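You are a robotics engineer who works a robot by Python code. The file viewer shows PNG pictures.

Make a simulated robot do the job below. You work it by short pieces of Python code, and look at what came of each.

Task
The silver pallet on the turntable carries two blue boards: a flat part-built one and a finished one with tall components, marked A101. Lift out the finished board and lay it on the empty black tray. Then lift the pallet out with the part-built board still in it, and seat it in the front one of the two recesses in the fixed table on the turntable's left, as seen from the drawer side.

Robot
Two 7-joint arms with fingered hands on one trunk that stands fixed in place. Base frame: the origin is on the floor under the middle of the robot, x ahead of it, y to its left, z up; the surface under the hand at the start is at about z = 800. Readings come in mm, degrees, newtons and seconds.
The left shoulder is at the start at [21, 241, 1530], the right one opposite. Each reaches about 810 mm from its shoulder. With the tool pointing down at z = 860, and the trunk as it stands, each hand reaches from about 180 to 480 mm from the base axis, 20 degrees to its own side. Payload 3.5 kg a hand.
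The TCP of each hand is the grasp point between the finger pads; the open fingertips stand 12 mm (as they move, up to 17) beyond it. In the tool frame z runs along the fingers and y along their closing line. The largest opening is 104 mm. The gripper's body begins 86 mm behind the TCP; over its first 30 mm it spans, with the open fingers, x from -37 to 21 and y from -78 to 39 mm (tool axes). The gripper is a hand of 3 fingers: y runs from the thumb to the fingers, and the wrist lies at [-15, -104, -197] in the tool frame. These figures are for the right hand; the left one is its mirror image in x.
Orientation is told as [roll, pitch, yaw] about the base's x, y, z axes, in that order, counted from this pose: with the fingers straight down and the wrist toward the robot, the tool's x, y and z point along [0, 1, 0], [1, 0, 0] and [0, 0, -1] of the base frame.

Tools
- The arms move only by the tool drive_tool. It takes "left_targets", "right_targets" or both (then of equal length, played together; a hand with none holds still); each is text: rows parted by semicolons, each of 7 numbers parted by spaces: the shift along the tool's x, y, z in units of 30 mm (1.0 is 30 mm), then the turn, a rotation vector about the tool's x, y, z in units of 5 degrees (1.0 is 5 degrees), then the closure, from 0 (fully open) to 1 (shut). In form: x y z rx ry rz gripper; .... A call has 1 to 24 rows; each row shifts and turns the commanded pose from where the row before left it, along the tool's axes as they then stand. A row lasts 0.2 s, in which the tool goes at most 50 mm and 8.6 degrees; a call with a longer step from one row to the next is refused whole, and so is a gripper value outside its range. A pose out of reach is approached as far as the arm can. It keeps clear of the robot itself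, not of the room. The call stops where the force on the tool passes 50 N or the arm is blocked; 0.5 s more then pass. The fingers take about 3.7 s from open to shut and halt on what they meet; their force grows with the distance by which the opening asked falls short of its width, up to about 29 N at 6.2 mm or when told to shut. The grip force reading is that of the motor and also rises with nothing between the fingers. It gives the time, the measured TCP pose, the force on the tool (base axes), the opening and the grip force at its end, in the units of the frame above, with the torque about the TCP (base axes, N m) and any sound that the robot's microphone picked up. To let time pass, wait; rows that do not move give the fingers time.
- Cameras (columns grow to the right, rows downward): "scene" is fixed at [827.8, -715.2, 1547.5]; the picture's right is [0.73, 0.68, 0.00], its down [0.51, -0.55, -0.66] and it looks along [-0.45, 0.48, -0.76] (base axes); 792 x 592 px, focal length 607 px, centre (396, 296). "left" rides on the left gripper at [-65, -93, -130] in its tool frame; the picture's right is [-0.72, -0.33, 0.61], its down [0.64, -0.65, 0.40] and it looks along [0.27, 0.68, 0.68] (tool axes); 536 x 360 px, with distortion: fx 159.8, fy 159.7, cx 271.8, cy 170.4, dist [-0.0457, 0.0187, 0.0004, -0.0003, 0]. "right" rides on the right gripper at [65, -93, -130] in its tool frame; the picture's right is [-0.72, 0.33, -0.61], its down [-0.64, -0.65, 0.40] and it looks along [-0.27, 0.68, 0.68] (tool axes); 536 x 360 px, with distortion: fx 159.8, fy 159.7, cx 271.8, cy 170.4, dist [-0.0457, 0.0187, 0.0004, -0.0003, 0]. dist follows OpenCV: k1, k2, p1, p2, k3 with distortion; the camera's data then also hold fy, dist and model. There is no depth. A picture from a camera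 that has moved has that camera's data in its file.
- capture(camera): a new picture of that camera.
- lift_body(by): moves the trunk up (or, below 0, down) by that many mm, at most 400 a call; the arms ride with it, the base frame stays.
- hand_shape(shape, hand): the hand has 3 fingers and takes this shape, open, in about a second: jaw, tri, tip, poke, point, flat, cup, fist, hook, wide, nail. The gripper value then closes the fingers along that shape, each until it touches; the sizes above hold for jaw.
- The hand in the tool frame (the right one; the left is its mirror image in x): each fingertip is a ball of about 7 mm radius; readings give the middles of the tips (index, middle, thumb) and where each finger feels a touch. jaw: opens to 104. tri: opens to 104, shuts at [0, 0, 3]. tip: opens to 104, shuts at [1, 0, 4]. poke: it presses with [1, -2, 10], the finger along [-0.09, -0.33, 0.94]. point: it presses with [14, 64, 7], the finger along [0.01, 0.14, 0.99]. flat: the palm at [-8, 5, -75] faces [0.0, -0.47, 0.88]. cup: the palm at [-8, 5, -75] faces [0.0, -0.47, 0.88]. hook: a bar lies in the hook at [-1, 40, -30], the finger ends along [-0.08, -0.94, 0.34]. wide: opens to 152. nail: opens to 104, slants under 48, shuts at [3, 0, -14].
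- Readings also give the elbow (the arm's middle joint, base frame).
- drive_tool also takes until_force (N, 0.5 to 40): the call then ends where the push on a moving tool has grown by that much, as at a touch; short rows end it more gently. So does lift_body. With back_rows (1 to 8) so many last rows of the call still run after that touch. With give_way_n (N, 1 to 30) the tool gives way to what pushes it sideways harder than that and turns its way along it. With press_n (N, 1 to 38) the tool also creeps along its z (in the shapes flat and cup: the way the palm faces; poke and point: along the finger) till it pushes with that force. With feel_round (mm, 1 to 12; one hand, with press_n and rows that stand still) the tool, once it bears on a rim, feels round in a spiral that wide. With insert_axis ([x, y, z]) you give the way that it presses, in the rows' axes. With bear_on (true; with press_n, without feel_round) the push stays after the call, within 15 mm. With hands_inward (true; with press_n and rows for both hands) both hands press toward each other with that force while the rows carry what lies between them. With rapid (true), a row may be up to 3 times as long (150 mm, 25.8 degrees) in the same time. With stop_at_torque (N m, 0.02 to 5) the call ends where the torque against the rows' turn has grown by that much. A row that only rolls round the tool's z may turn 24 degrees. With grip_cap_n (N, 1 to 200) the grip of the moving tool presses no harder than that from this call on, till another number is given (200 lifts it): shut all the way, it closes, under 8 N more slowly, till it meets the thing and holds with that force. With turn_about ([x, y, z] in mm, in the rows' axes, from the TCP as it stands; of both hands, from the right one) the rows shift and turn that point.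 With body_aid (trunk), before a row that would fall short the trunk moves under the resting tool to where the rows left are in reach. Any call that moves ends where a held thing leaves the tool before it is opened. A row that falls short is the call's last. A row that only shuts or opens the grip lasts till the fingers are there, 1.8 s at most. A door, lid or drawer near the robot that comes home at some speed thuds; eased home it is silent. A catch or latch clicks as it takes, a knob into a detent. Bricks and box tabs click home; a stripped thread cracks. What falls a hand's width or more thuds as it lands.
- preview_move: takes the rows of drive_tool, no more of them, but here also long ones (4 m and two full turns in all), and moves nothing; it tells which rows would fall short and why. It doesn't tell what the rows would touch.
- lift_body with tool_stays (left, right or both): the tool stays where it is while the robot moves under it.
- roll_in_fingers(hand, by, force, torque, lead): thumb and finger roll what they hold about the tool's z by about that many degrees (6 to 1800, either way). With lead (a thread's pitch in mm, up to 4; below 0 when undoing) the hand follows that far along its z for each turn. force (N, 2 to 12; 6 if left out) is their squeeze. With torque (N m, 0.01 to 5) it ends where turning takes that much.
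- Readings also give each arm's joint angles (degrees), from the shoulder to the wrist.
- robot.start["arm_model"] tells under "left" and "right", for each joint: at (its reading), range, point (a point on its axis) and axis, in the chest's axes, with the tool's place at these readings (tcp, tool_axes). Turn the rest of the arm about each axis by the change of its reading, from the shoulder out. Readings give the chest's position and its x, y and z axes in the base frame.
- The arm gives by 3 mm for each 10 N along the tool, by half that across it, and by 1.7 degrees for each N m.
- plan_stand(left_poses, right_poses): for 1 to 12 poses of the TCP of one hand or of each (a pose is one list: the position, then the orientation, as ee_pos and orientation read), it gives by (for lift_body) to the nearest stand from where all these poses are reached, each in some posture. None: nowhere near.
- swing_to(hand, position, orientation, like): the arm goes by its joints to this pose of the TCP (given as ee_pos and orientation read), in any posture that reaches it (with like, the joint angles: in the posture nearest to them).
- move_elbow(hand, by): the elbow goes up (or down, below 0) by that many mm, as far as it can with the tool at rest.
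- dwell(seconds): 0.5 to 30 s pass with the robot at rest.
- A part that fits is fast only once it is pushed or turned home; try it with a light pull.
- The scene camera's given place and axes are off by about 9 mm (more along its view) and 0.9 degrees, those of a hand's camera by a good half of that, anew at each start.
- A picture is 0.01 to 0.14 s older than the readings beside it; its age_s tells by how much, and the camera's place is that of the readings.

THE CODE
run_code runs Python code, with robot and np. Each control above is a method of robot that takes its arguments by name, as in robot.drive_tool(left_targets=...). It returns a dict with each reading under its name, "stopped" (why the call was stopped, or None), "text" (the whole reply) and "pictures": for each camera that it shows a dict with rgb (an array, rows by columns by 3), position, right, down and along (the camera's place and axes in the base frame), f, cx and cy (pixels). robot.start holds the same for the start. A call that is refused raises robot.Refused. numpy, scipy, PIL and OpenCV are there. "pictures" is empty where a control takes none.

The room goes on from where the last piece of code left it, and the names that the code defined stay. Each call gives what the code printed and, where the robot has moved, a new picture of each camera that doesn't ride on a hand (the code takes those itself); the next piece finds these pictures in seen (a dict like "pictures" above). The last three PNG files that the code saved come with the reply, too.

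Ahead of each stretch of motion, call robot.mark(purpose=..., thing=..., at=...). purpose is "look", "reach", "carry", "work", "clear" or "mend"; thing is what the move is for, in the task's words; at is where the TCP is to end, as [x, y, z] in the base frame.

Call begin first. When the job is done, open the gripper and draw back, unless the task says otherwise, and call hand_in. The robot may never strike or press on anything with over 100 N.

Request:
begin()

```text
The code runs in /workdir/runs/start0.
clock: 0.0
left_ee_pos: [281.4, -38.5, 1078.7]
left_orientation: [0.0, 0.1, 0.1]
left_contact_force: [-0.4, 0.5, 0.5]
left_wrist_torque: [-0.02, -0.02, -0.02]
left_grip_width: 103.7
left_grasp_force: 0.0
left_shape: jaw
left_fingertips: [[-6.3, 57.7, 3.3], [11.0, 58.6, 3.8], [0.2, -58.7, 1.7]]
left_joint angles: [24.7, 8.2, -83.3, 105.3, -11.5, -95.6, 82.1]
left_elbow: [147.7, 253.5, 1256.2]
right_ee_pos: [226.0, -342.5, 1093.4]
right_orientation: [-0.1, 0.0, 0.2]
right_contact_force: [0.0, -0.3, 0.2]
right_wrist_torque: [-0.03, -0.03, -0.04]
right_grip_width: 103.7
right_grasp_force: 0.1
right_shape: jaw
right_fingertips: [[5.5, 58.8, 3.2], [-10.9, 59.2, 4.0], [-0.6, -59.0, 2.3]]
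right_joint angles: [-52.9, 57.3, 2.1, 133.2, 3.1, -43.1, 54.9]
right_elbow: [-89.8, -495.2, 1407.8]
trunk travel left (down, up): [-624.0, 130.0]
chest position: [1.6, -0.2, 1531.2]
chest axes: [[1.0, 0.0002, -0.0037], [-0.0002, 1.0, 0.0], [0.0037, 0.0, 1.0]]
at 0 s; pictures: scene
```

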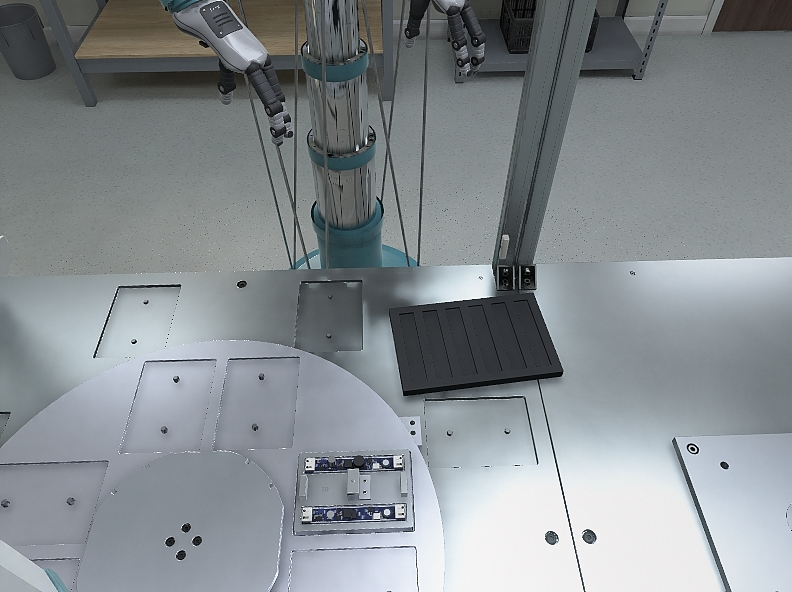

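```python
from PIL import Image
import cv2, json
print(robot.start.keys())
print(robot.start['text'])
print(robot.start['arm_model'])
P={}
for c in ['scene','left','right']:
    r=robot.capture(camera=c)
    p=r['pictures'][c]; P[c]=p
    print(c,{k:v for k,v in p.items() if k!='rgb'})
    im=Image.fromarray(p['rgb']); im.resize((im.width*2,im.height*2),Image.LANCZOS).save(c+'0.png')
```

```text
dict_keys(['stopped', 'text', 'clock', 'left_ee_pos', 'left_orientation', 'left_contact_force', 'left_wrist_torque', 'left_grip_width', 'left_grasp_force', 'left_shape', 'left_fingertips', 'left_joint angles', 'left_elbow', 'right_ee_pos', 'right_orientation', 'right_contact_force', 'right_wrist_torque', 'right_grip_width', 'right_grasp_force', 'right_shape', 'right_fingertips', 'right_joint angles', 'right_elbow', 'trunk travel left (down, up)', 'chest position', 'chest axes', 'pictures', 'arm_model'])
clock: 0.0
left_ee_pos: [281.4, -38.5, 1078.7]
left_orientation: [0.0, 0.1, 0.1]
left_contact_force: [-0.4, 0.5, 0.5]
left_wrist_torque: [-0.02, -0.02, -0.02]
left_grip_width: 103.7
left_grasp_force: 0.0
left_shape: jaw
left_fingertips: [[-6.3, 57.7, 3.3], [11.0, 58.6, 3.8], [0.2, -58.7, 1.7]]
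left_joint angles: [24.7, 8.2, -83.3, 105.3, -11.5, -95.6, 82.1]
left_elbow: [147.7, 253.5, 1256.2]
right_ee_pos: [226.0, -342.5, 1093.4]
right_orientation: [-0.1, 0.0, 0.2]
right_contact_force: [0.0, -0.3, 0.2]
right_wrist_torque: [-0.03, -0.03, -0.04]
right_grip_width: 103.7
right_grasp_force: 0.1
right_shape: jaw
right_fingertips: [[5.5, 58.8, 3.2], [-10.9, 59.2, 4.0], [-0.6, -59.0, 2.3]]
right_joint angles: [-52.9, 57.3, 2.1, 133.2, 3.1, -43.1, 54.9]
right_elbow: [-89.8, -495.2, 1407.8]
trunk travel left (down, up): [-624.0, 130.0]
chest position: [1.6, -0.2, 1531.2]
chest axes: [[1.0, 0.0002, -0.0037], [-0.0002, 1.0, 0.0], [0.0037, 0.0, 1.0]]
{'left': {'at': [24.73, 8.19, -83.31, 105.28, -11.49, -95.59, 82.1], 'range': [[-66.0, 170.0], [-23.0, 147.0], [-147.0, 147.0], [2.0, 144.0], [-164.0, 164.0], [-115.0, 115.0], [-172.0, 172.0]], 'point': [[20.0, 173.5, 0.0], [20.0, 240.5, 0.0], [57.5, 253.4, -81.3], [149.6, 255.3, -273.4], [166.8, 163.9, -284.7], [176.3, -22.7, -254.4], [209.6, -22.7, -298.2]], 'axis': [[0.0, -1.0, 0.0], [0.9083, 0.0, 0.4184], [-0.4141, -0.1425, 0.899], [-0.8951, -0.1153, -0.4306], [-0.0501, 0.9859, -0.1599], [-0.789, -0.1372, -0.5989], [-0.6046, -0.0004, 0.7965]], 'slides': [False, False, False, False, False, False, False], 'tcp': [281.4, -37.7, -451.3], 'tool_axes': [[-0.0001, 1.0, 0.0004], [1.0, 0.0001, 0.0035], [0.0035, 0.0004, -1.0]]}, 'right': {'at': [-52.89, 57.3, 2.14, 133.18, 3.07, -43.14, 54.88], 'range': [[-66.0, 170.0], [-23.0, 147.0], [-147.0, 147.0], [2.0, 144.0], [-164.0, 164.0], [-115.0, 115.0], [-172.0, 172.0]], 'point': [[20.0, -173.5, 0.0], [20.0, -240.5, 0.0], [-19.0, -316.7, -29.5], [-91.9, -494.9, -120.7], [-21.5, -462.9, -173.5], [121.0, -356.7, -238.6], [154.2, -356.7, -282.4]], 'axis': [[0.0, -1.0, 0.0], [-0.6034, 0.0, 0.7974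], [-0.4308, -0.8415, -0.326], [0.6481, -0.5399, 0.5371], [0.7527, 0.5611, -0.3442], [0.6533, -0.5727, 0.4951], [0.6044, 0.0008, -0.7967]], 'slides': [False, False, False, False, False, False, False], 'tcp': [226.0, -341.5, -435.5], 'tool_axes': [[-0.003, 1.0, -0.0012], [1.0, 0.003, 0.0033], [0.0033, -0.0012, -1.0]]}}
scene {'position': array([ 827.8, -715.2, 1547.5]), 'right': array([0.7323, 0.681 , 0.    ]), 'down': array([ 0.5141, -0.5529, -0.6557]), 'along': array([-0.4465,  0.4802, -0.755 ]), 'f': 606.7, 'cx': 396.0, 'cy': 296.0, 'age_s': 0.098}
left {'position': array([ 187.9, -103.5, 1206.8]), 'right': array([-0.3264, -0.7191, -0.6135]), 'down': array([-0.6531,  0.6407, -0.4036]), 'along': array([ 0.6833,  0.2688, -0.6789]), 'f': 159.8, 'cx': 271.8, 'cy': 170.4, 'fy': 159.7, 'dist': array([-0.0457,  0.0187,  0.0004, -0.0003,  0.    ]), 'model': 'radial', 'age_s': 0.081}
right {'position': array([ 133.3, -277.6, 1222.7]), 'right': array([ 0.3284, -0.7184,  0.6133]), 'down': array([-0.6529, -0.6419, -0.4023]), 'along': array([ 0.6825, -0.2682, -0.6798]), 'f': 159.8, 'cx': 271.8, 'cy': 170.4, 'fy': 159.7, 'dist': array([-0.0457,  0.0187,  0.0004, -0.0003,  0.    ]), 'model': 'radial', 'age_s': 0.099}
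at 0 s; pictures: scene0.png, left0.png, right0.png
```

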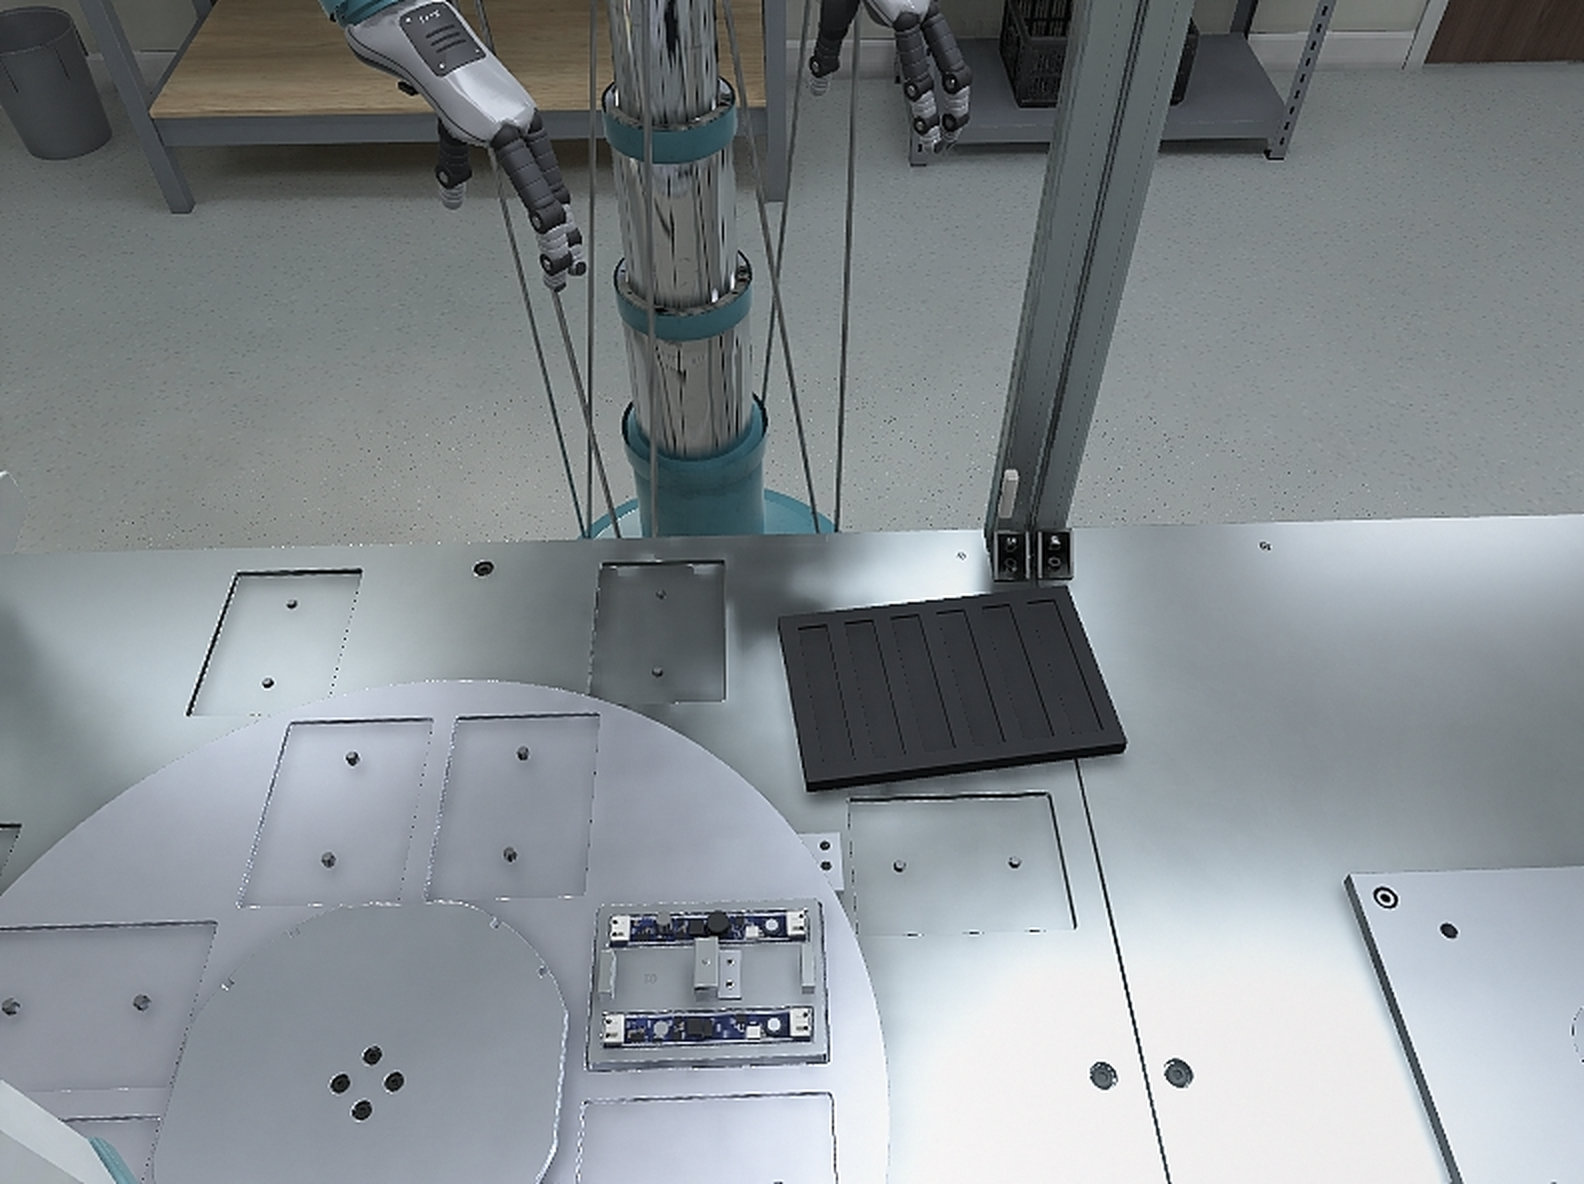

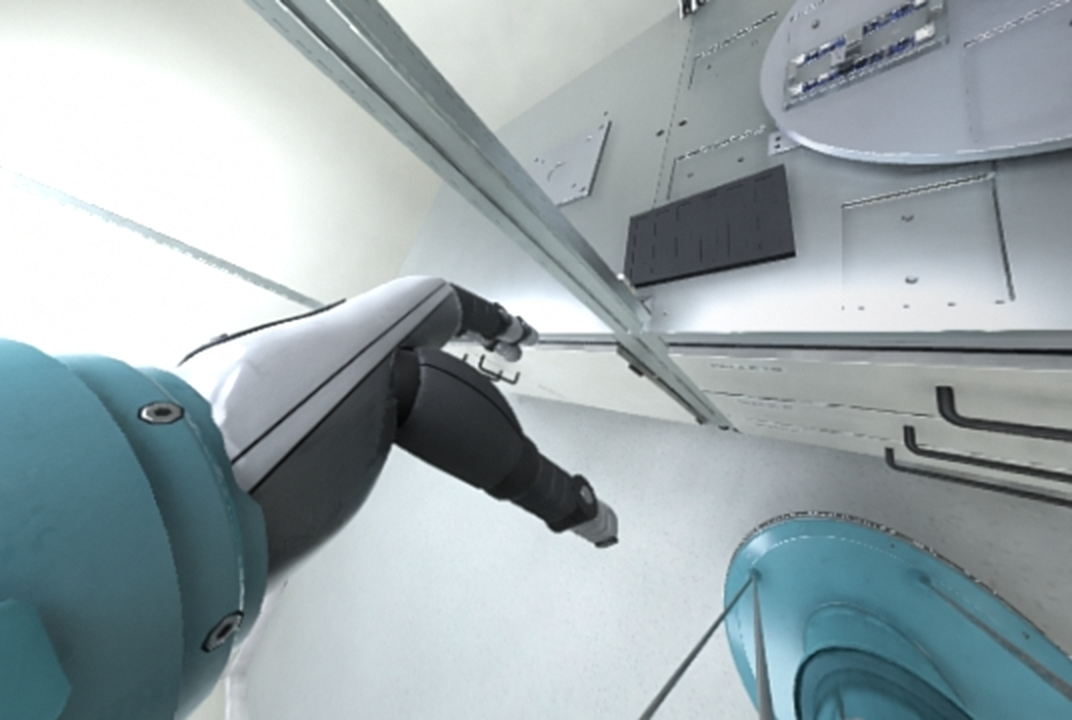

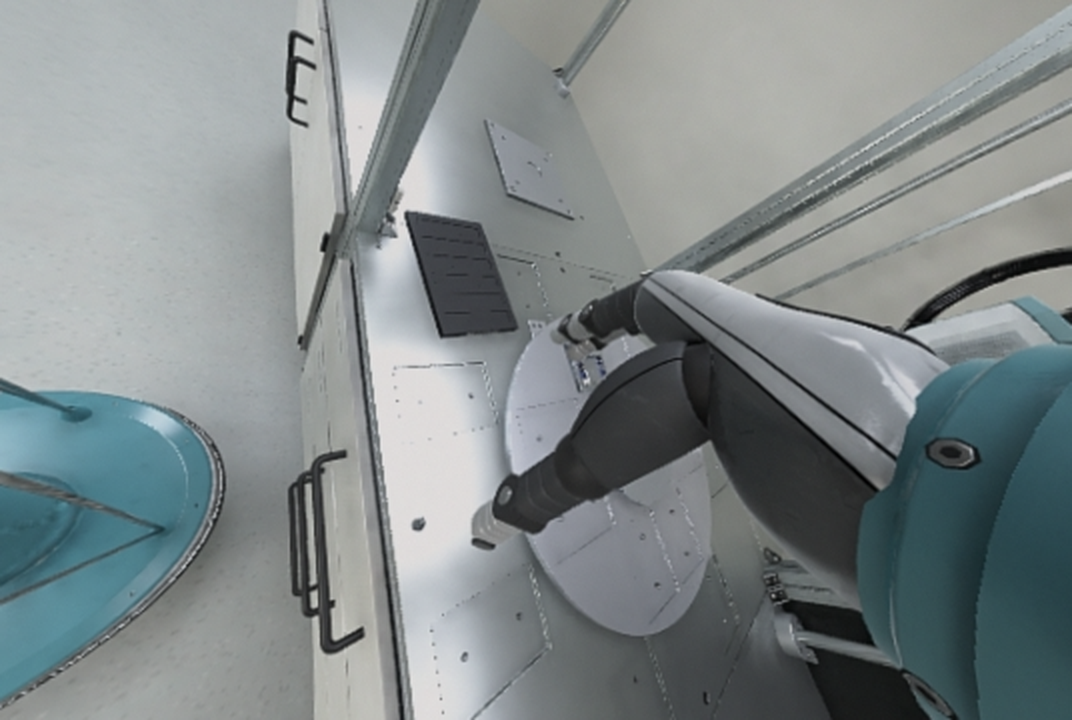

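```python
def ray(p,u,v):
    if 'dist' in p:
        K=np.array([[p['f'],0,p['cx']],[0,p['fy'],p['cy']],[0,0,1]])
        x,y=cv2.undistortPointsIter(np.array([[[u,v]]],float),K,np.array(p['dist']),None,None,(3,100,1e-9))[0,0]
    else:
        x=(u-p['cx'])/p['f'];y=(v-p['cy'])/p['f']
    d=x*np.array(p['right'])+y*np.array(p['down'])+np.array(p['along'])
    return np.array(p['position'],float),d/np.linalg.norm(d)
def onz(p,u,v,z):
    o,d=ray(p,u,v); return o+d*(z-o[2])/d[2]
def proj(p,X):
    X=np.atleast_2d(np.array(X,float))-p['position']
    x=X@p['right'];y=X@p['down'];z=X@p['along']
    x=x/z;y=y/z
    if 'dist' in p:
        k1,k2,p1,p2,k3=p['dist'];r2=x*x+y*y
        s=1+k1*r2+k2*r2**2+k3*r2**3
        x,y=x*s+2*p1*x*y+p2*(r2+2*x*x),y*s+p1*(r2+2*y*y)+2*p2*x*y
        uv=np.c_[x*p['f']+p['cx'],y*p['fy']+p['cy']]
    else: uv=np.c_[x*p['f']+p['cx'],y*p['f']+p['cy']]
    uv[z<=0]=-1e4
    return uv
def tri(obs):
    A=np.zeros((3,3));b=np.zeros(3)
    for p,u,v in obs:
        o,d=ray(p,u,v);M=np.eye(3)-np.outer(d,d);A+=M;b+=M@o
    X=np.linalg.solve(A,b)
    return X,[np.round(proj(p,X)[0]-[u,v],1) for p,u,v in obs]
def crop(p,x0,y0,x1,y1,s,name):
    rgb=p['rgb'] if isinstance(p,dict) else p
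    im=Image.fromarray(rgb).crop((x0,y0,x1,y1)); im=im.resize((im.width*s,im.height*s),Image.BICUBIC); im.save(name)
def avg(c,n=6):
    ps=[robot.capture(camera=c)['pictures'][c] for i in range(n)]
    p=dict(ps[-1]); p['rgb']=np.clip(np.mean([q['rgb'].astype(float) for q in ps],0)+.5,0,255).astype(np.uint8); return p
np.set_printoptions(precision=1,suppress=True)
S=avg('scene')
crop(S,285,440,425,545,10,'a.png')
crop(S,380,280,580,480,6,'b.png')
crop(P['left'],370,0,500,90,10,'c.png')
for n,(u,v) in dict(pal=(355,490),tray=(475,343),rec=(480,432),pin1=(449.5,433),pin2=(507,431),post=(515,280),tc=(184,541),e1=(0,277),e2=(791,257)).items(): print(n,onz(S,u,v,800))
```

```text
pal [ 570.9 -515.8  800. ]
tray [ 539.  -227.2  800. ]
rec [ 637.3 -341.8  800. ]
pin1 [ 607.8 -371.4  800. ]
pin2 [ 663.4 -315.5  800. ]
post [507.2 -78.5 800. ]
tc [ 465.1 -701.3  800. ]
e1 [-129.5 -661.2  800. ]
e2 [824.9 290.5 800. ]
at 0 s; pictures: a.png, b.png, c.png
```

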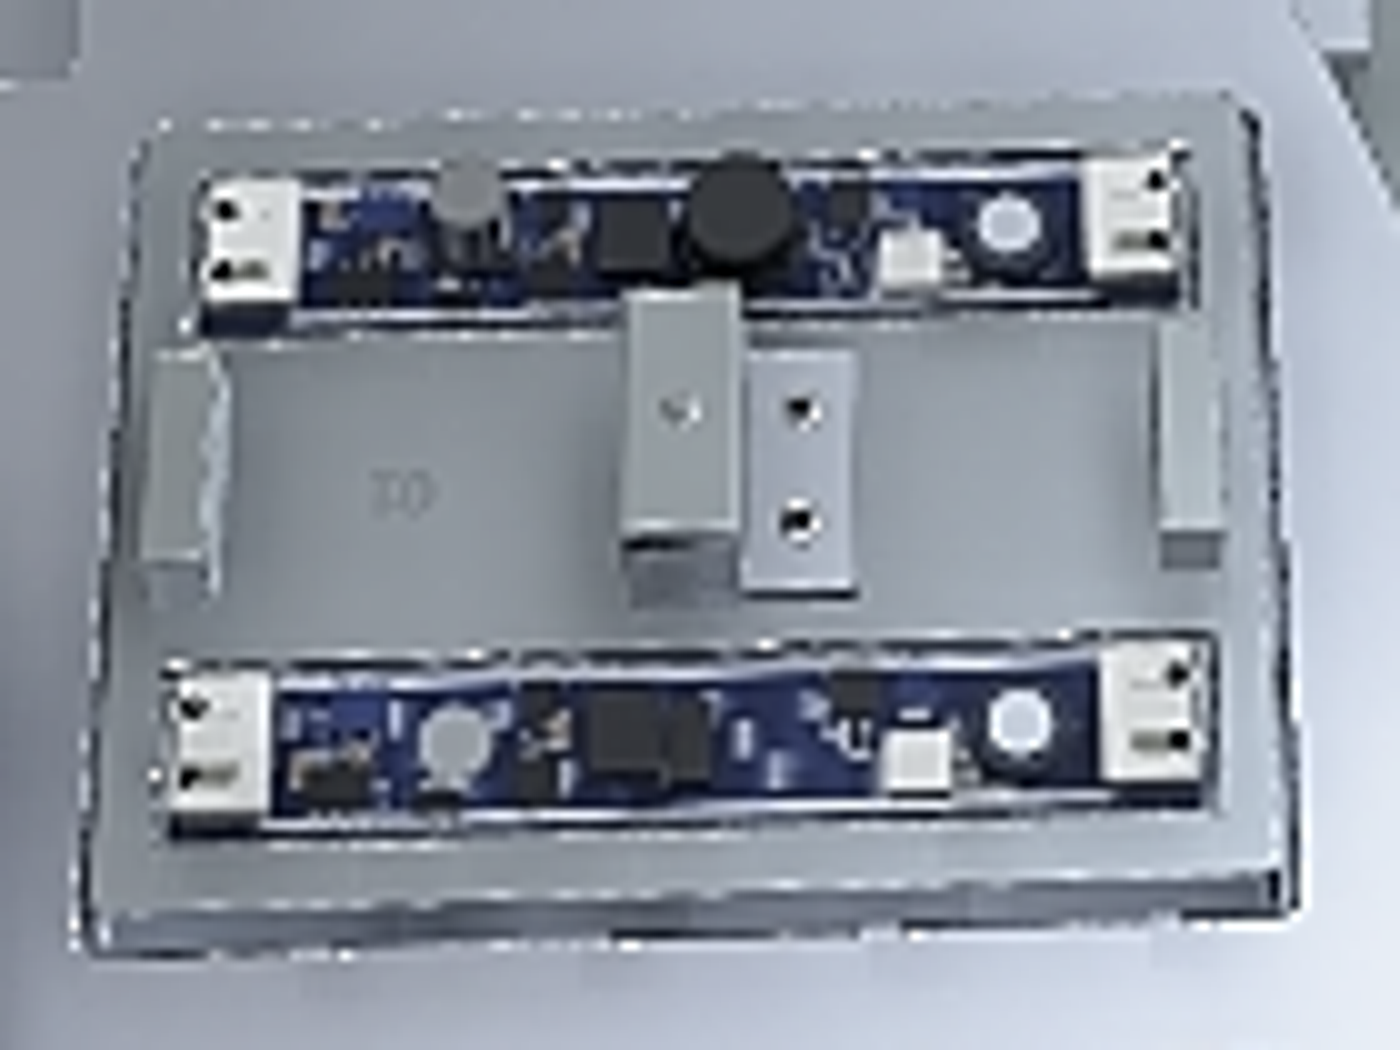

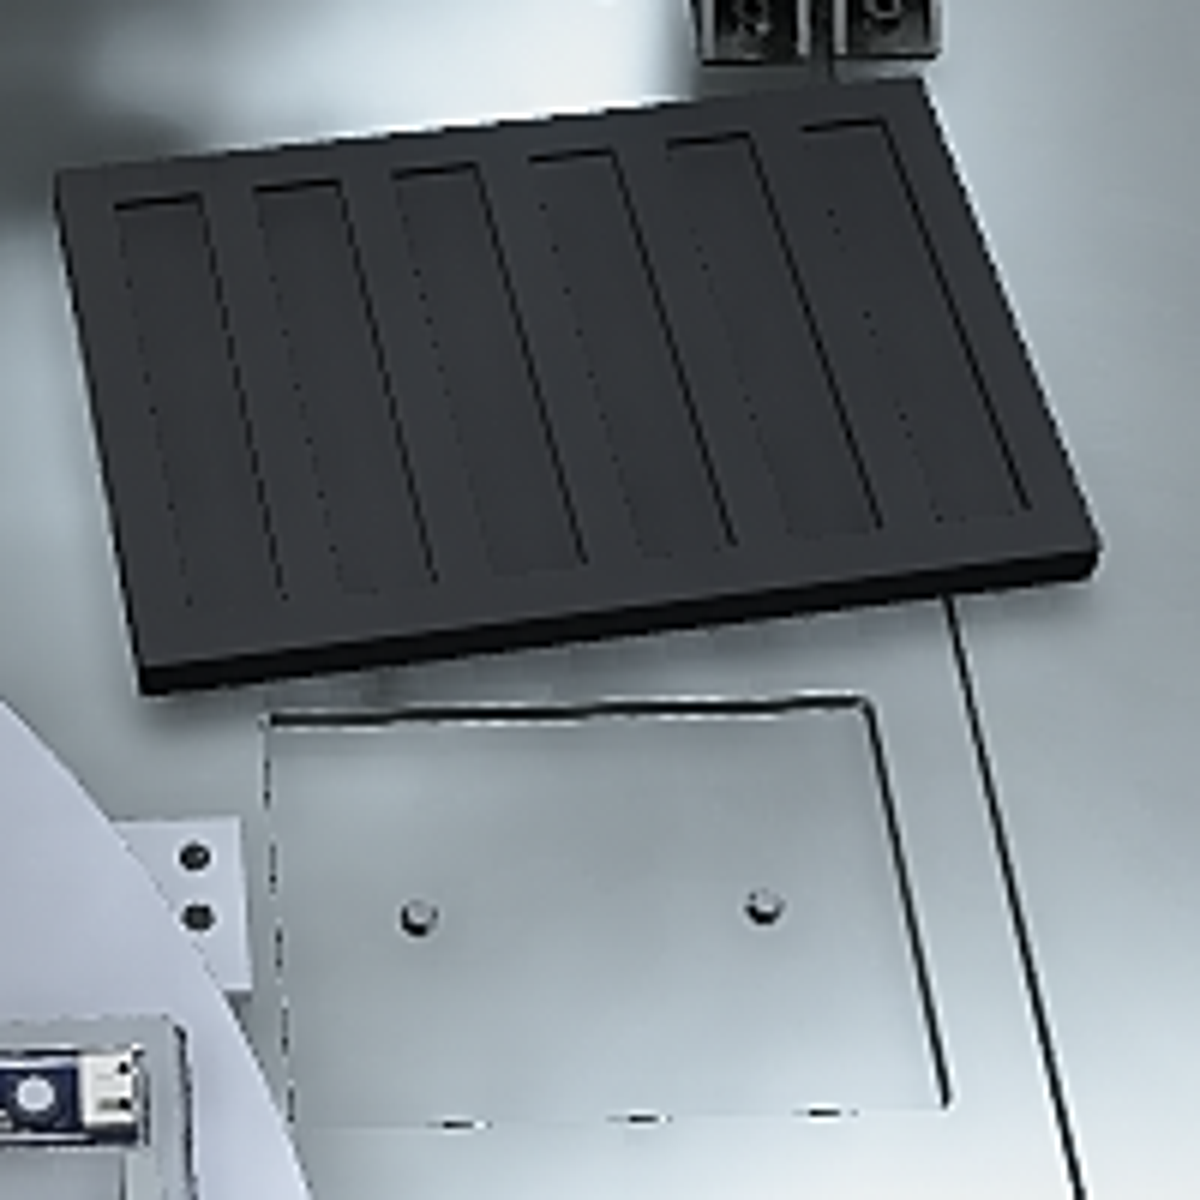

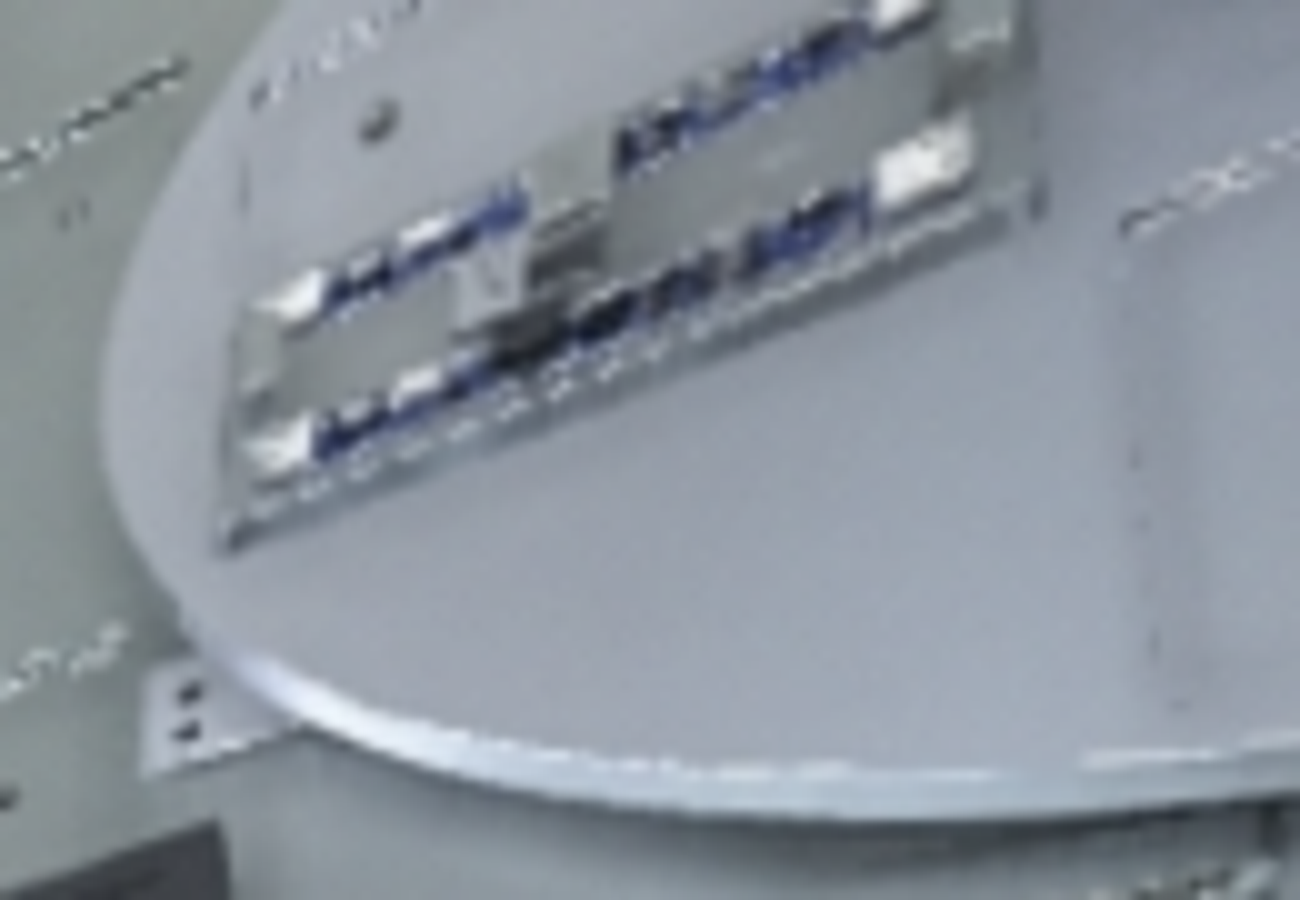

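```python
L0=avg('left',8);R0=avg('right',8)
crop(L0,290,0,536,180,6,'a.png')
crop(R0,160,40,400,360,5,'b.png')
crop(R0,300,0,536,360,4,'c.png')
```

```text
at 0 s; pictures: a.png, b.png, c.png
```

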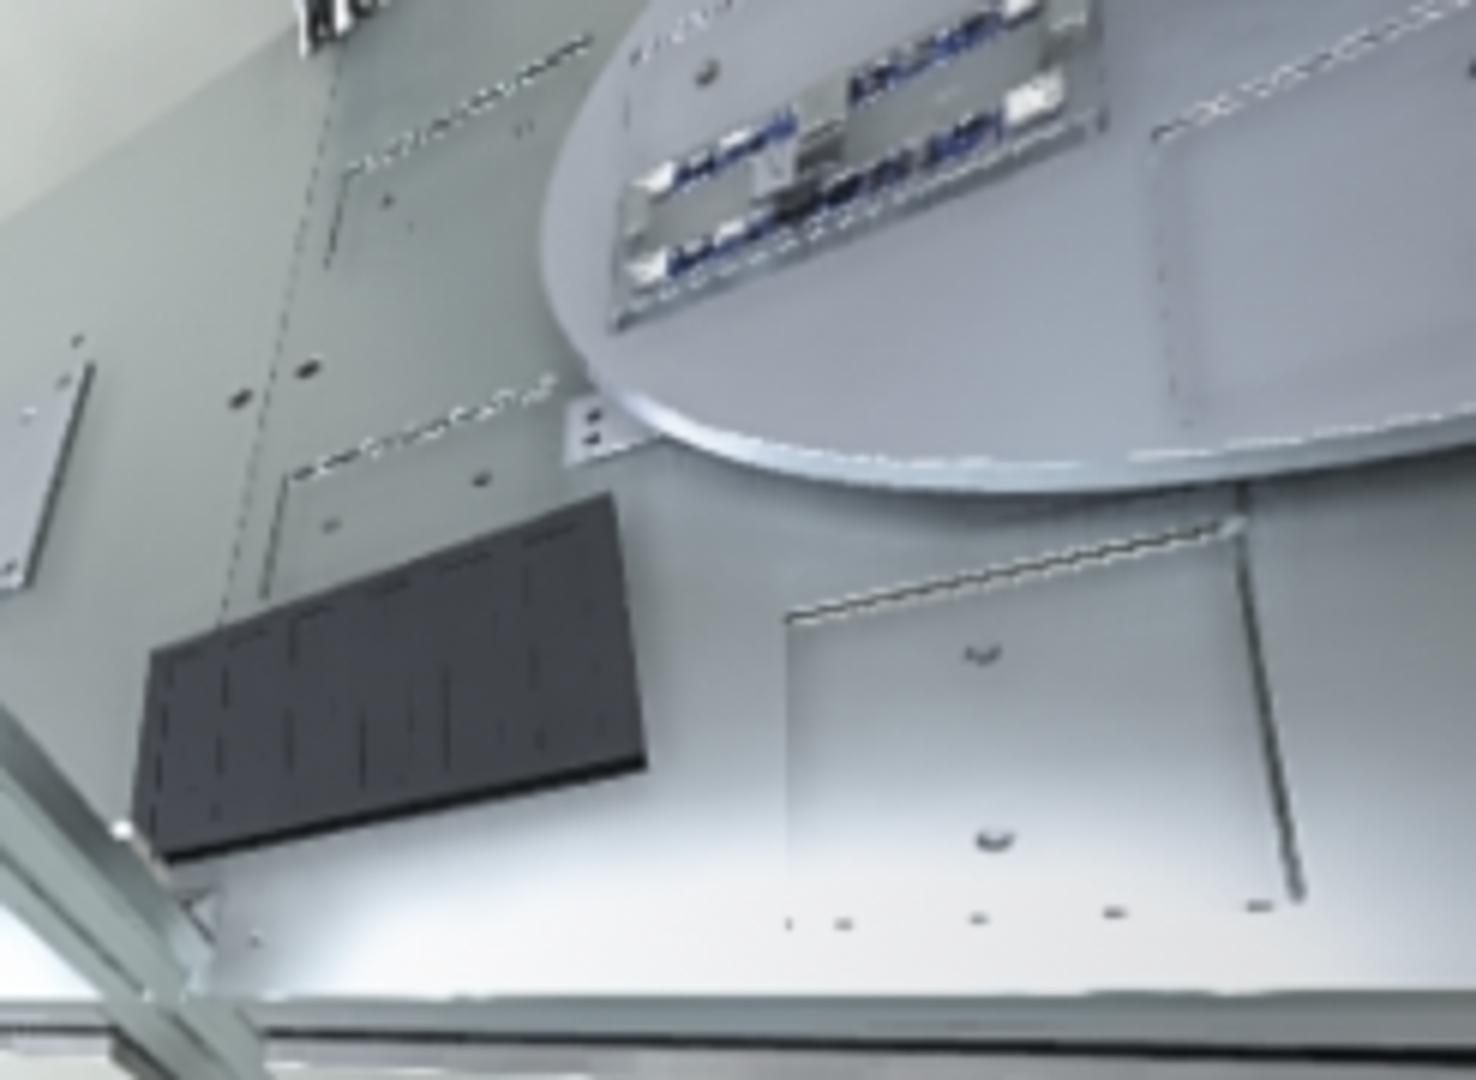

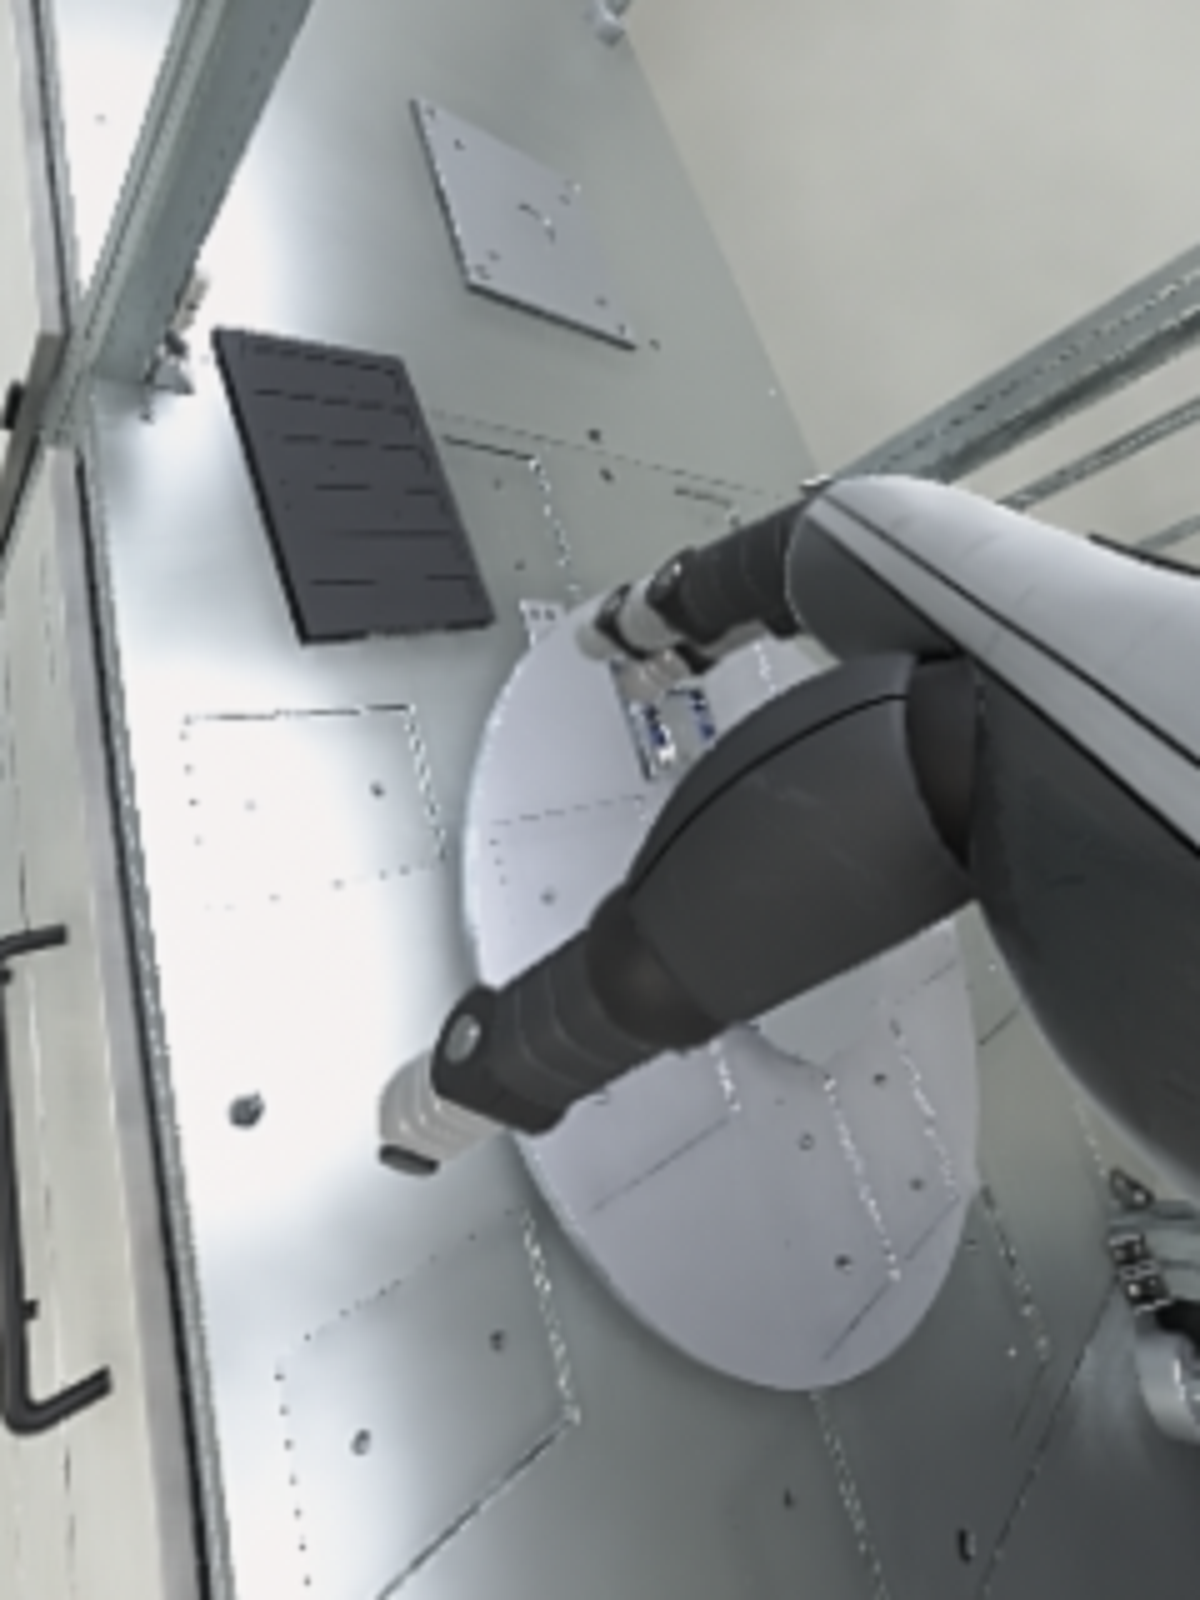

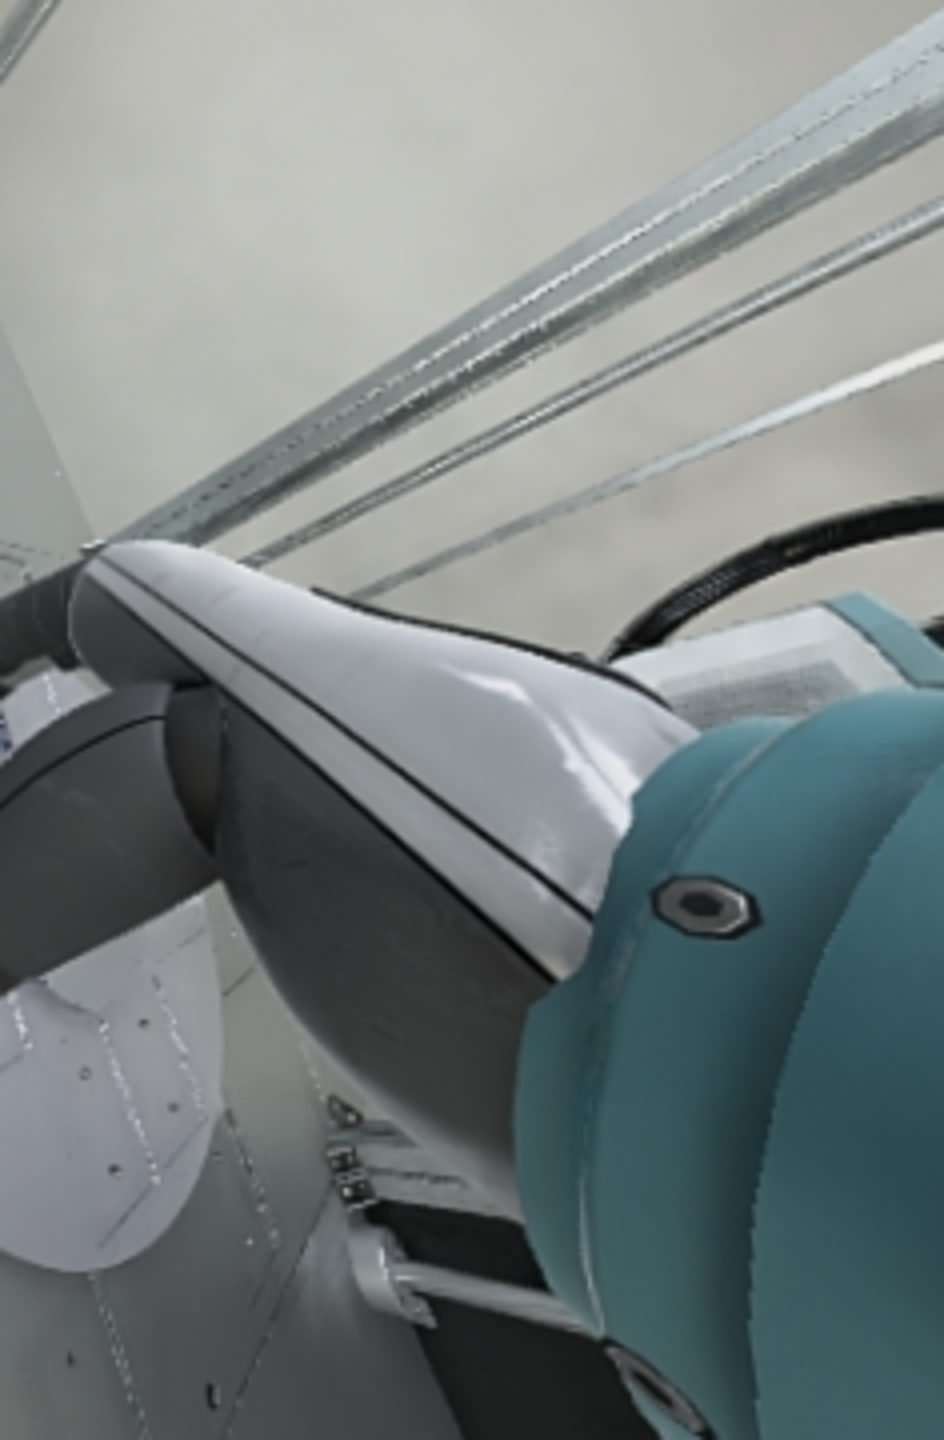

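```python
l=lambda x,y:(L0,290+x/6,y/6)
r=lambda x,y:(R0,160+x/5,40+y/5)
sb=lambda x,y:(S,380+x/6,280+y/6)
sa=lambda x,y:(S,285+x/10,440+y/10)
s2=lambda x,y:(S,x/2,y/2)
OBS={
'pinA':[sb(419,916),l(482,480),r(521,565)],
'pinB':[sb(764,905),l(331,525),r(497,484)],
'tr1':[sb(55,172),l(645,752),r(305,636)],
'tr2':[sb(922,78),r(220,328)],
'tr3':[sb(1102,543),l(152,652),r(402,357)],
'tr4':[sb(141,668),l(611,492),r(494,620)],
'h1':[sb(195,857),l(592,439),r(535,614)],
'h2':[sb(199,917),l(595,416),r(550,614)],
'b1':[s2(1103,1075),l(308,369),r(606,475)],
'b2':[s2(1178,1073),l(240,399),r(595,435)],
'p1':[s2(660,594),l(994,838),r(250,805)],
'p2':[s2(657,672),l(982,654),r(378,790)],
'b3':[s2(483,568),r(246,1111)],
'p3':[s2(292,604),r(361,1442)],
'p4':[s2(267,683),r(498,1340)],
'tp1':[s2(523,753),r(548,897)],
'conL':[sa(1130,215),l(648,268)],
'conR':[sa(250,242),l(1035,95)],
'conL2':[sa(1150,712),l(655,178)],
'hand':[sa(682,410),l(820,100)],
'pl1':[s2(1350,874),r(470,285)],
}
for k,o in OBS.items(): print(k,*tri(o))
```

```text
pinA [ 606.  -376.5  800.3] [array([-3.7,  1.9]), array([ 0.2, -0.2]), array([-0.6, -1.5])]
pinB [ 661.4 -322.8  800.5] [array([-4.7,  2.6]), array([-0.2,  0.1]), array([-0.4, -1.6])]
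tr1 [ 408.6 -285.   822.8] [array([-2.2,  1.4]), array([ 0.7, -0.2]), array([-0.7, -1.7])]
tr2 [ 555.3 -112.8  824.3] [array([-4.1,  3.7]), array([-0.8, -2.8])]
tr3 [ 668.1 -202.5  820.4] [array([-5.1,  3.4]), array([-1. , -0.3]), array([-0.7, -1.3])]
tr4 [ 523.8 -377.9  818.6] [array([-2.4,  1.3]), array([0.7, 0.1]), array([-0.4, -1.5])]
h1 [ 563.3 -403.8  812. ] [array([-3. ,  1.5]), array([ 0.6, -0. ]), array([-0.5, -1.5])]
h2 [ 573.8 -414.5  812.1] [array([-3.1,  1.5]), array([ 0.4, -0. ]), array([-0.5, -1.4])]
b1 [ 785.3 -402.4  801.9] [array([-4.7,  2.2]), array([-0.1,  0.7]), array([ 0.1, -1.3])]
b2 [ 818.1 -371.1  802.6] [array([-4.7,  2.5]), array([-0.2,  0.2]), array([-0.2, -1.2])]
p1 [ 314.3 -320.4  807.1] [array([-0.5,  1. ]), array([ 2.9, -0.4]), array([-0.7, -1.6])]
p2 [ 368.3 -375.   804.5] [array([-1.,  1.]), array([ 2.4, -0.7]), array([-0.8, -1.4])]
b3 [ 193.2 -402.4  815.9] [array([-0.4,  0. ]), array([-0.1, -0.3])]
p3 [ 110.1 -525.4  809.1] [array([1.9, 0.4]), array([0.5, 1.6])]
p4 [ 162.6 -580.4  805.9] [array([2.2, 0.4]), array([0.6, 1.5])]
tp1 [ 365.4 -497.7  828.6] [array([-0.9,  0.1]), array([-0.2, -0.4])]
conL [ 597.2 -464.1  839.6] [array([-0.3,  0. ]), array([-0.2,  0.1])]
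conR [ 520.4 -540.8  840. ] [array([0.5, 0. ]), array([ 0.5, -0.2])]
conL2 [ 641.6 -508.8  839.8] [array([-0.5,  0. ]), array([-0.3,  0.2])]
hand [ 581.3 -524.6  857.7] [array([ 0.2, -0. ]), array([ 0.1, -0. ])]
pl1 [ 833.3 -189.2  814.6] [array([-5.4,  4.4]), array([-0.4, -2.1])]
at 0 s; pictures: none, as the robot has not moved
```

```python
U=np.array([1,1,0])/2**.5;V=np.array([1,-1,0])/2**.5
C0=onz(*sa(682,410),858)
def uv(x,y,z):
    X=onz(*sa(x,y),z)-C0; return np.array([X@U,X@V])
for n,(x,y,z) in dict(h1=(625,288,858),h2=(742,285,858),h3=(740,527,858),h4=(620,530,858),hb=(630,607,834),
  p1=(150,125,834),p2=(1240,95,834),p3=(1285,868,834),p4=(98,912,834),
  cyl=(741,203,846),cylL=(690,203,846),cylR=(792,203,846),cap=(466,192,848),capL=(434,192,848),
  c1=(205,182,840),c2=(298,302,840),c3=(1087,158,840),c4=(1177,272,840),
  d1=(175,675,840),d2=(268,812,840),d3=(1102,648,840),d4=(1203,778,840),padcap=(455,740,834),
  e1=(1160,322,846),e2=(1224,528,846),e3=(152,352,846),e4=(205,558,846),pl1=(748,352,836),pl2=(857,588,836)).items(): print(n,uv(x,y,z))
for yaw in [-45,-20,0,15,30,45]:
    print(yaw,robot.plan_stand(right_poses=[[564,-497,846,0,0,yaw]])['text'], robot.plan_stand(right_poses=[[581,-525,852,0,0,yaw]])['text'])
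print(robot.plan_stand(right_poses=[[581,-525,852,0,0,-45],[634,-350,828,0,0,-45]]))
```

```text
h1 [ -7.  -15.7]
h2 [  7.1 -15.6]
h3 [ 7.  14.7]
h4 [-7.1 14.5]
hb [-7.4 13.9]
p1 [-69.4 -51.2]
p2 [ 69.4 -50.3]
p3 [69.7 48. ]
p4 [-68.8  48.1]
cyl [  6.4 -32. ]
cylL [  0.  -32.2]
cylR [ 12.7 -31.8]
cap [-27.6 -33.7]
capL [-31.5 -33.9]
c1 [-61.1 -40.2]
c2 [-48.6 -23.8]
c3 [ 49.5 -39.4]
c4 [ 60.2 -23.8]
d1 [-60.8  22.7]
d2 [-48.9  39.4]
d3 [49.2 23.4]
d4 [60.4 39.4]
padcap [-27.9  29.3]
e1 [ 57.6 -14.5]
e2 [64.2 11.8]
e3 [-65.3 -15.1]
e4 [-57.3  11. ]
pl1 [  6.8 -17.1]
pl2 [20.  13.4]
-45 by: -400.0 by: -400.0
-20 by: -400.0 by: -500.0
0 by: -400.0 by: -500.0
15 by: -500.0 by: -600.0
30 by: -600.0 by: -600.0
45 by: -600.0 by: -600.0
{'stopped': None, 'text': 'by: -500.0', 'by': -500.0, 'pictures': {}}
at 0 s; pictures: scene
```

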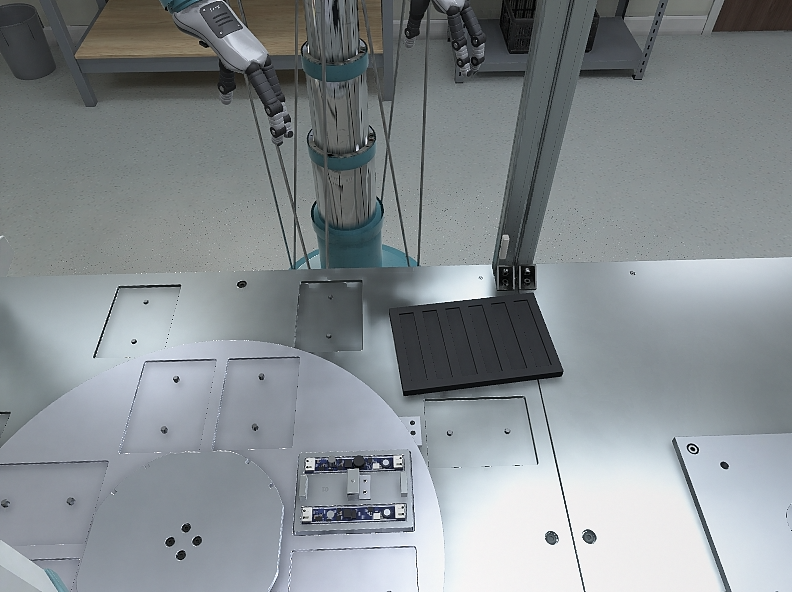

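```python
from scipy.spatial.transform import Rotation as Rot
from scipy.optimize import least_squares
R00=np.array([[0,1,0],[1,0,0],[0,0,-1]],float).T
def Rof(o): return Rot.from_euler('xyz',o,degrees=True).as_matrix()@R00
def ori(R): return Rot.from_matrix(R@R00.T).as_euler('xyz',degrees=True)
AM=robot.start['arm_model']['right']
def fk(q,M=AM):
    R=np.eye(3);t=np.zeros(3);pts=[]
    for i in range(7):
        a=np.array(M['axis'][i]);p=np.array(M['point'][i]);pts.append(R@p+t)
        Ri=Rot.from_rotvec(a/np.linalg.norm(a)*np.radians(q[i]-M['at'][i])).as_matrix()
        t=t+R@(p-Ri@p);R=R@Ri
    return R@np.array(M['tcp'])+t,R@np.array(M['tool_axes']).T,pts
pts=np.array(AM['point'])
print(np.linalg.norm(pts[3]-pts[1]),np.linalg.norm(pts[5]-pts[3]))
for yaw in [-45,-20,0,15,30,45]:
    for T in ([564,-497,846],[581,-525,852],[634,-350,828]):
        w=np.array(T)+Rof([0,0,yaw])@[-15,-104,-197]
        print(yaw,T,w,np.hypot(w[0]-21,w[1]+241).round())
# reach probing
for x in [600,640,660,680,700,720,740,760,800]:
    print(x,[robot.plan_stand(right_poses=[[x,-226,z,0,0,0]])['by'] for z in (700,850,1000,1150,1300)])
```

```text
303.00075907495676 279.8679331399008
-45 [564, -497, 846] [ 479.9 -434.1 1043. ] 498.0
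-45 [581, -525, 852] [ 496.9 -462.1 1049. ] 525.0
-45 [634, -350, 828] [ 549.9 -287.1 1025. ] 531.0
-20 [564, -497, 846] [ 461.1 -475.5 1043. ] 499.0
-20 [581, -525, 852] [ 478.1 -503.5 1049. ] 527.0
-20 [634, -350, 828] [ 531.1 -328.5 1025. ] 518.0
0 [564, -497, 846] [ 460. -512. 1043.] 516.0
0 [581, -525, 852] [ 477. -540. 1049.] 545.0
0 [634, -350, 828] [ 530. -365. 1025.] 524.0
15 [564, -497, 846] [ 467.4 -538.4 1043. ] 536.0
15 [581, -525, 852] [ 484.4 -566.4 1049. ] 566.0
15 [634, -350, 828] [ 537.4 -391.4 1025. ] 538.0
30 [564, -497, 846] [ 481.4 -562.  1043. ] 561.0
30 [581, -525, 852] [ 498.4 -590.  1049. ] 591.0
30 [634, -350, 828] [ 551.4 -415.  1025. ] 558.0
45 [564, -497, 846] [ 501.1 -581.1 1043. ] 588.0
45 [581, -525, 852] [ 518.1 -609.1 1049. ] 619.0
45 [634, -350, 828] [ 571.1 -434.1 1025. ] 583.0
600 [-400.0, -400.0, -300.0, -200.0, 0.0]
640 [-500.0, -400.0, -400.0, -300.0, 0.0]
660 [-500.0, -500.0, -400.0, -300.0, 0.0]
680 [-500.0, -500.0, -500.0, -300.0, -100.0]
700 [-600.0, -500.0, -500.0, -300.0, None]
720 [-600.0, -600.0, -500.0, None, None]
740 [-600.0, -600.0, -500.0, None, None]
760 [-600.0, -600.0, -500.0, None, None]
800 [-600.0, -600.0, None, None, None]
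at 0 s; pictures: scene
```

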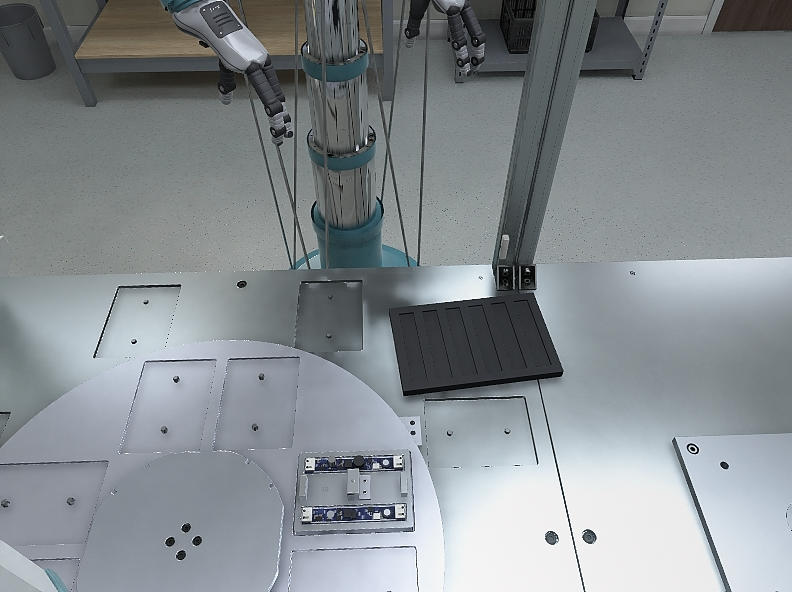

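```python
import time
t=time.time()
def by(x,z): 
    b=robot.plan_stand(right_poses=[[float(x),-226,float(z),0,0,0]])['by']; return -9999 if b is None else b
res={}
for B in [0,-100,-200,-300,-400,-500,-600]:
    out=[]
    for z in ([900,1000,1100,1200] if B>-200 else [750,850,950,1050]):
        lo,hi=380,1000
        if by(lo,z)<B: continue
        for i in range(7):
            m=(lo+hi)/2
            if by(m,z)>=B: lo=m
            else: hi=m
        out.append((lo-104,z+197))
        if time.time()-t>100: break
    res[B]=out;print(B,np.array(out).round().tolist(),round(time.time()-t))
    if time.time()-t>100: break
```

```text
0 [[354.0, 1197.0], [431.0, 1297.0], [470.0, 1397.0]] 3
-100 [[358.0, 1097.0], [436.0, 1197.0], [475.0, 1297.0], [494.0, 1397.0]] 8
-200 [[315.0, 947.0], [412.0, 1047.0], [470.0, 1147.0], [499.0, 1247.0]] 12
-300 [[436.0, 947.0], [494.0, 1047.0], [523.0, 1147.0], [528.0, 1247.0]] 17
-400 [[523.0, 947.0], [552.0, 1047.0], [557.0, 1147.0], [615.0, 1247.0]] 21
-500 [[596.0, 947.0], [601.0, 1047.0], [591.0, 1147.0], [634.0, 1247.0]] 25
-600 [[726.0, 947.0], [712.0, 1047.0], [678.0, 1147.0], [634.0, 1247.0]] 29
at 0 s; pictures: scene
```

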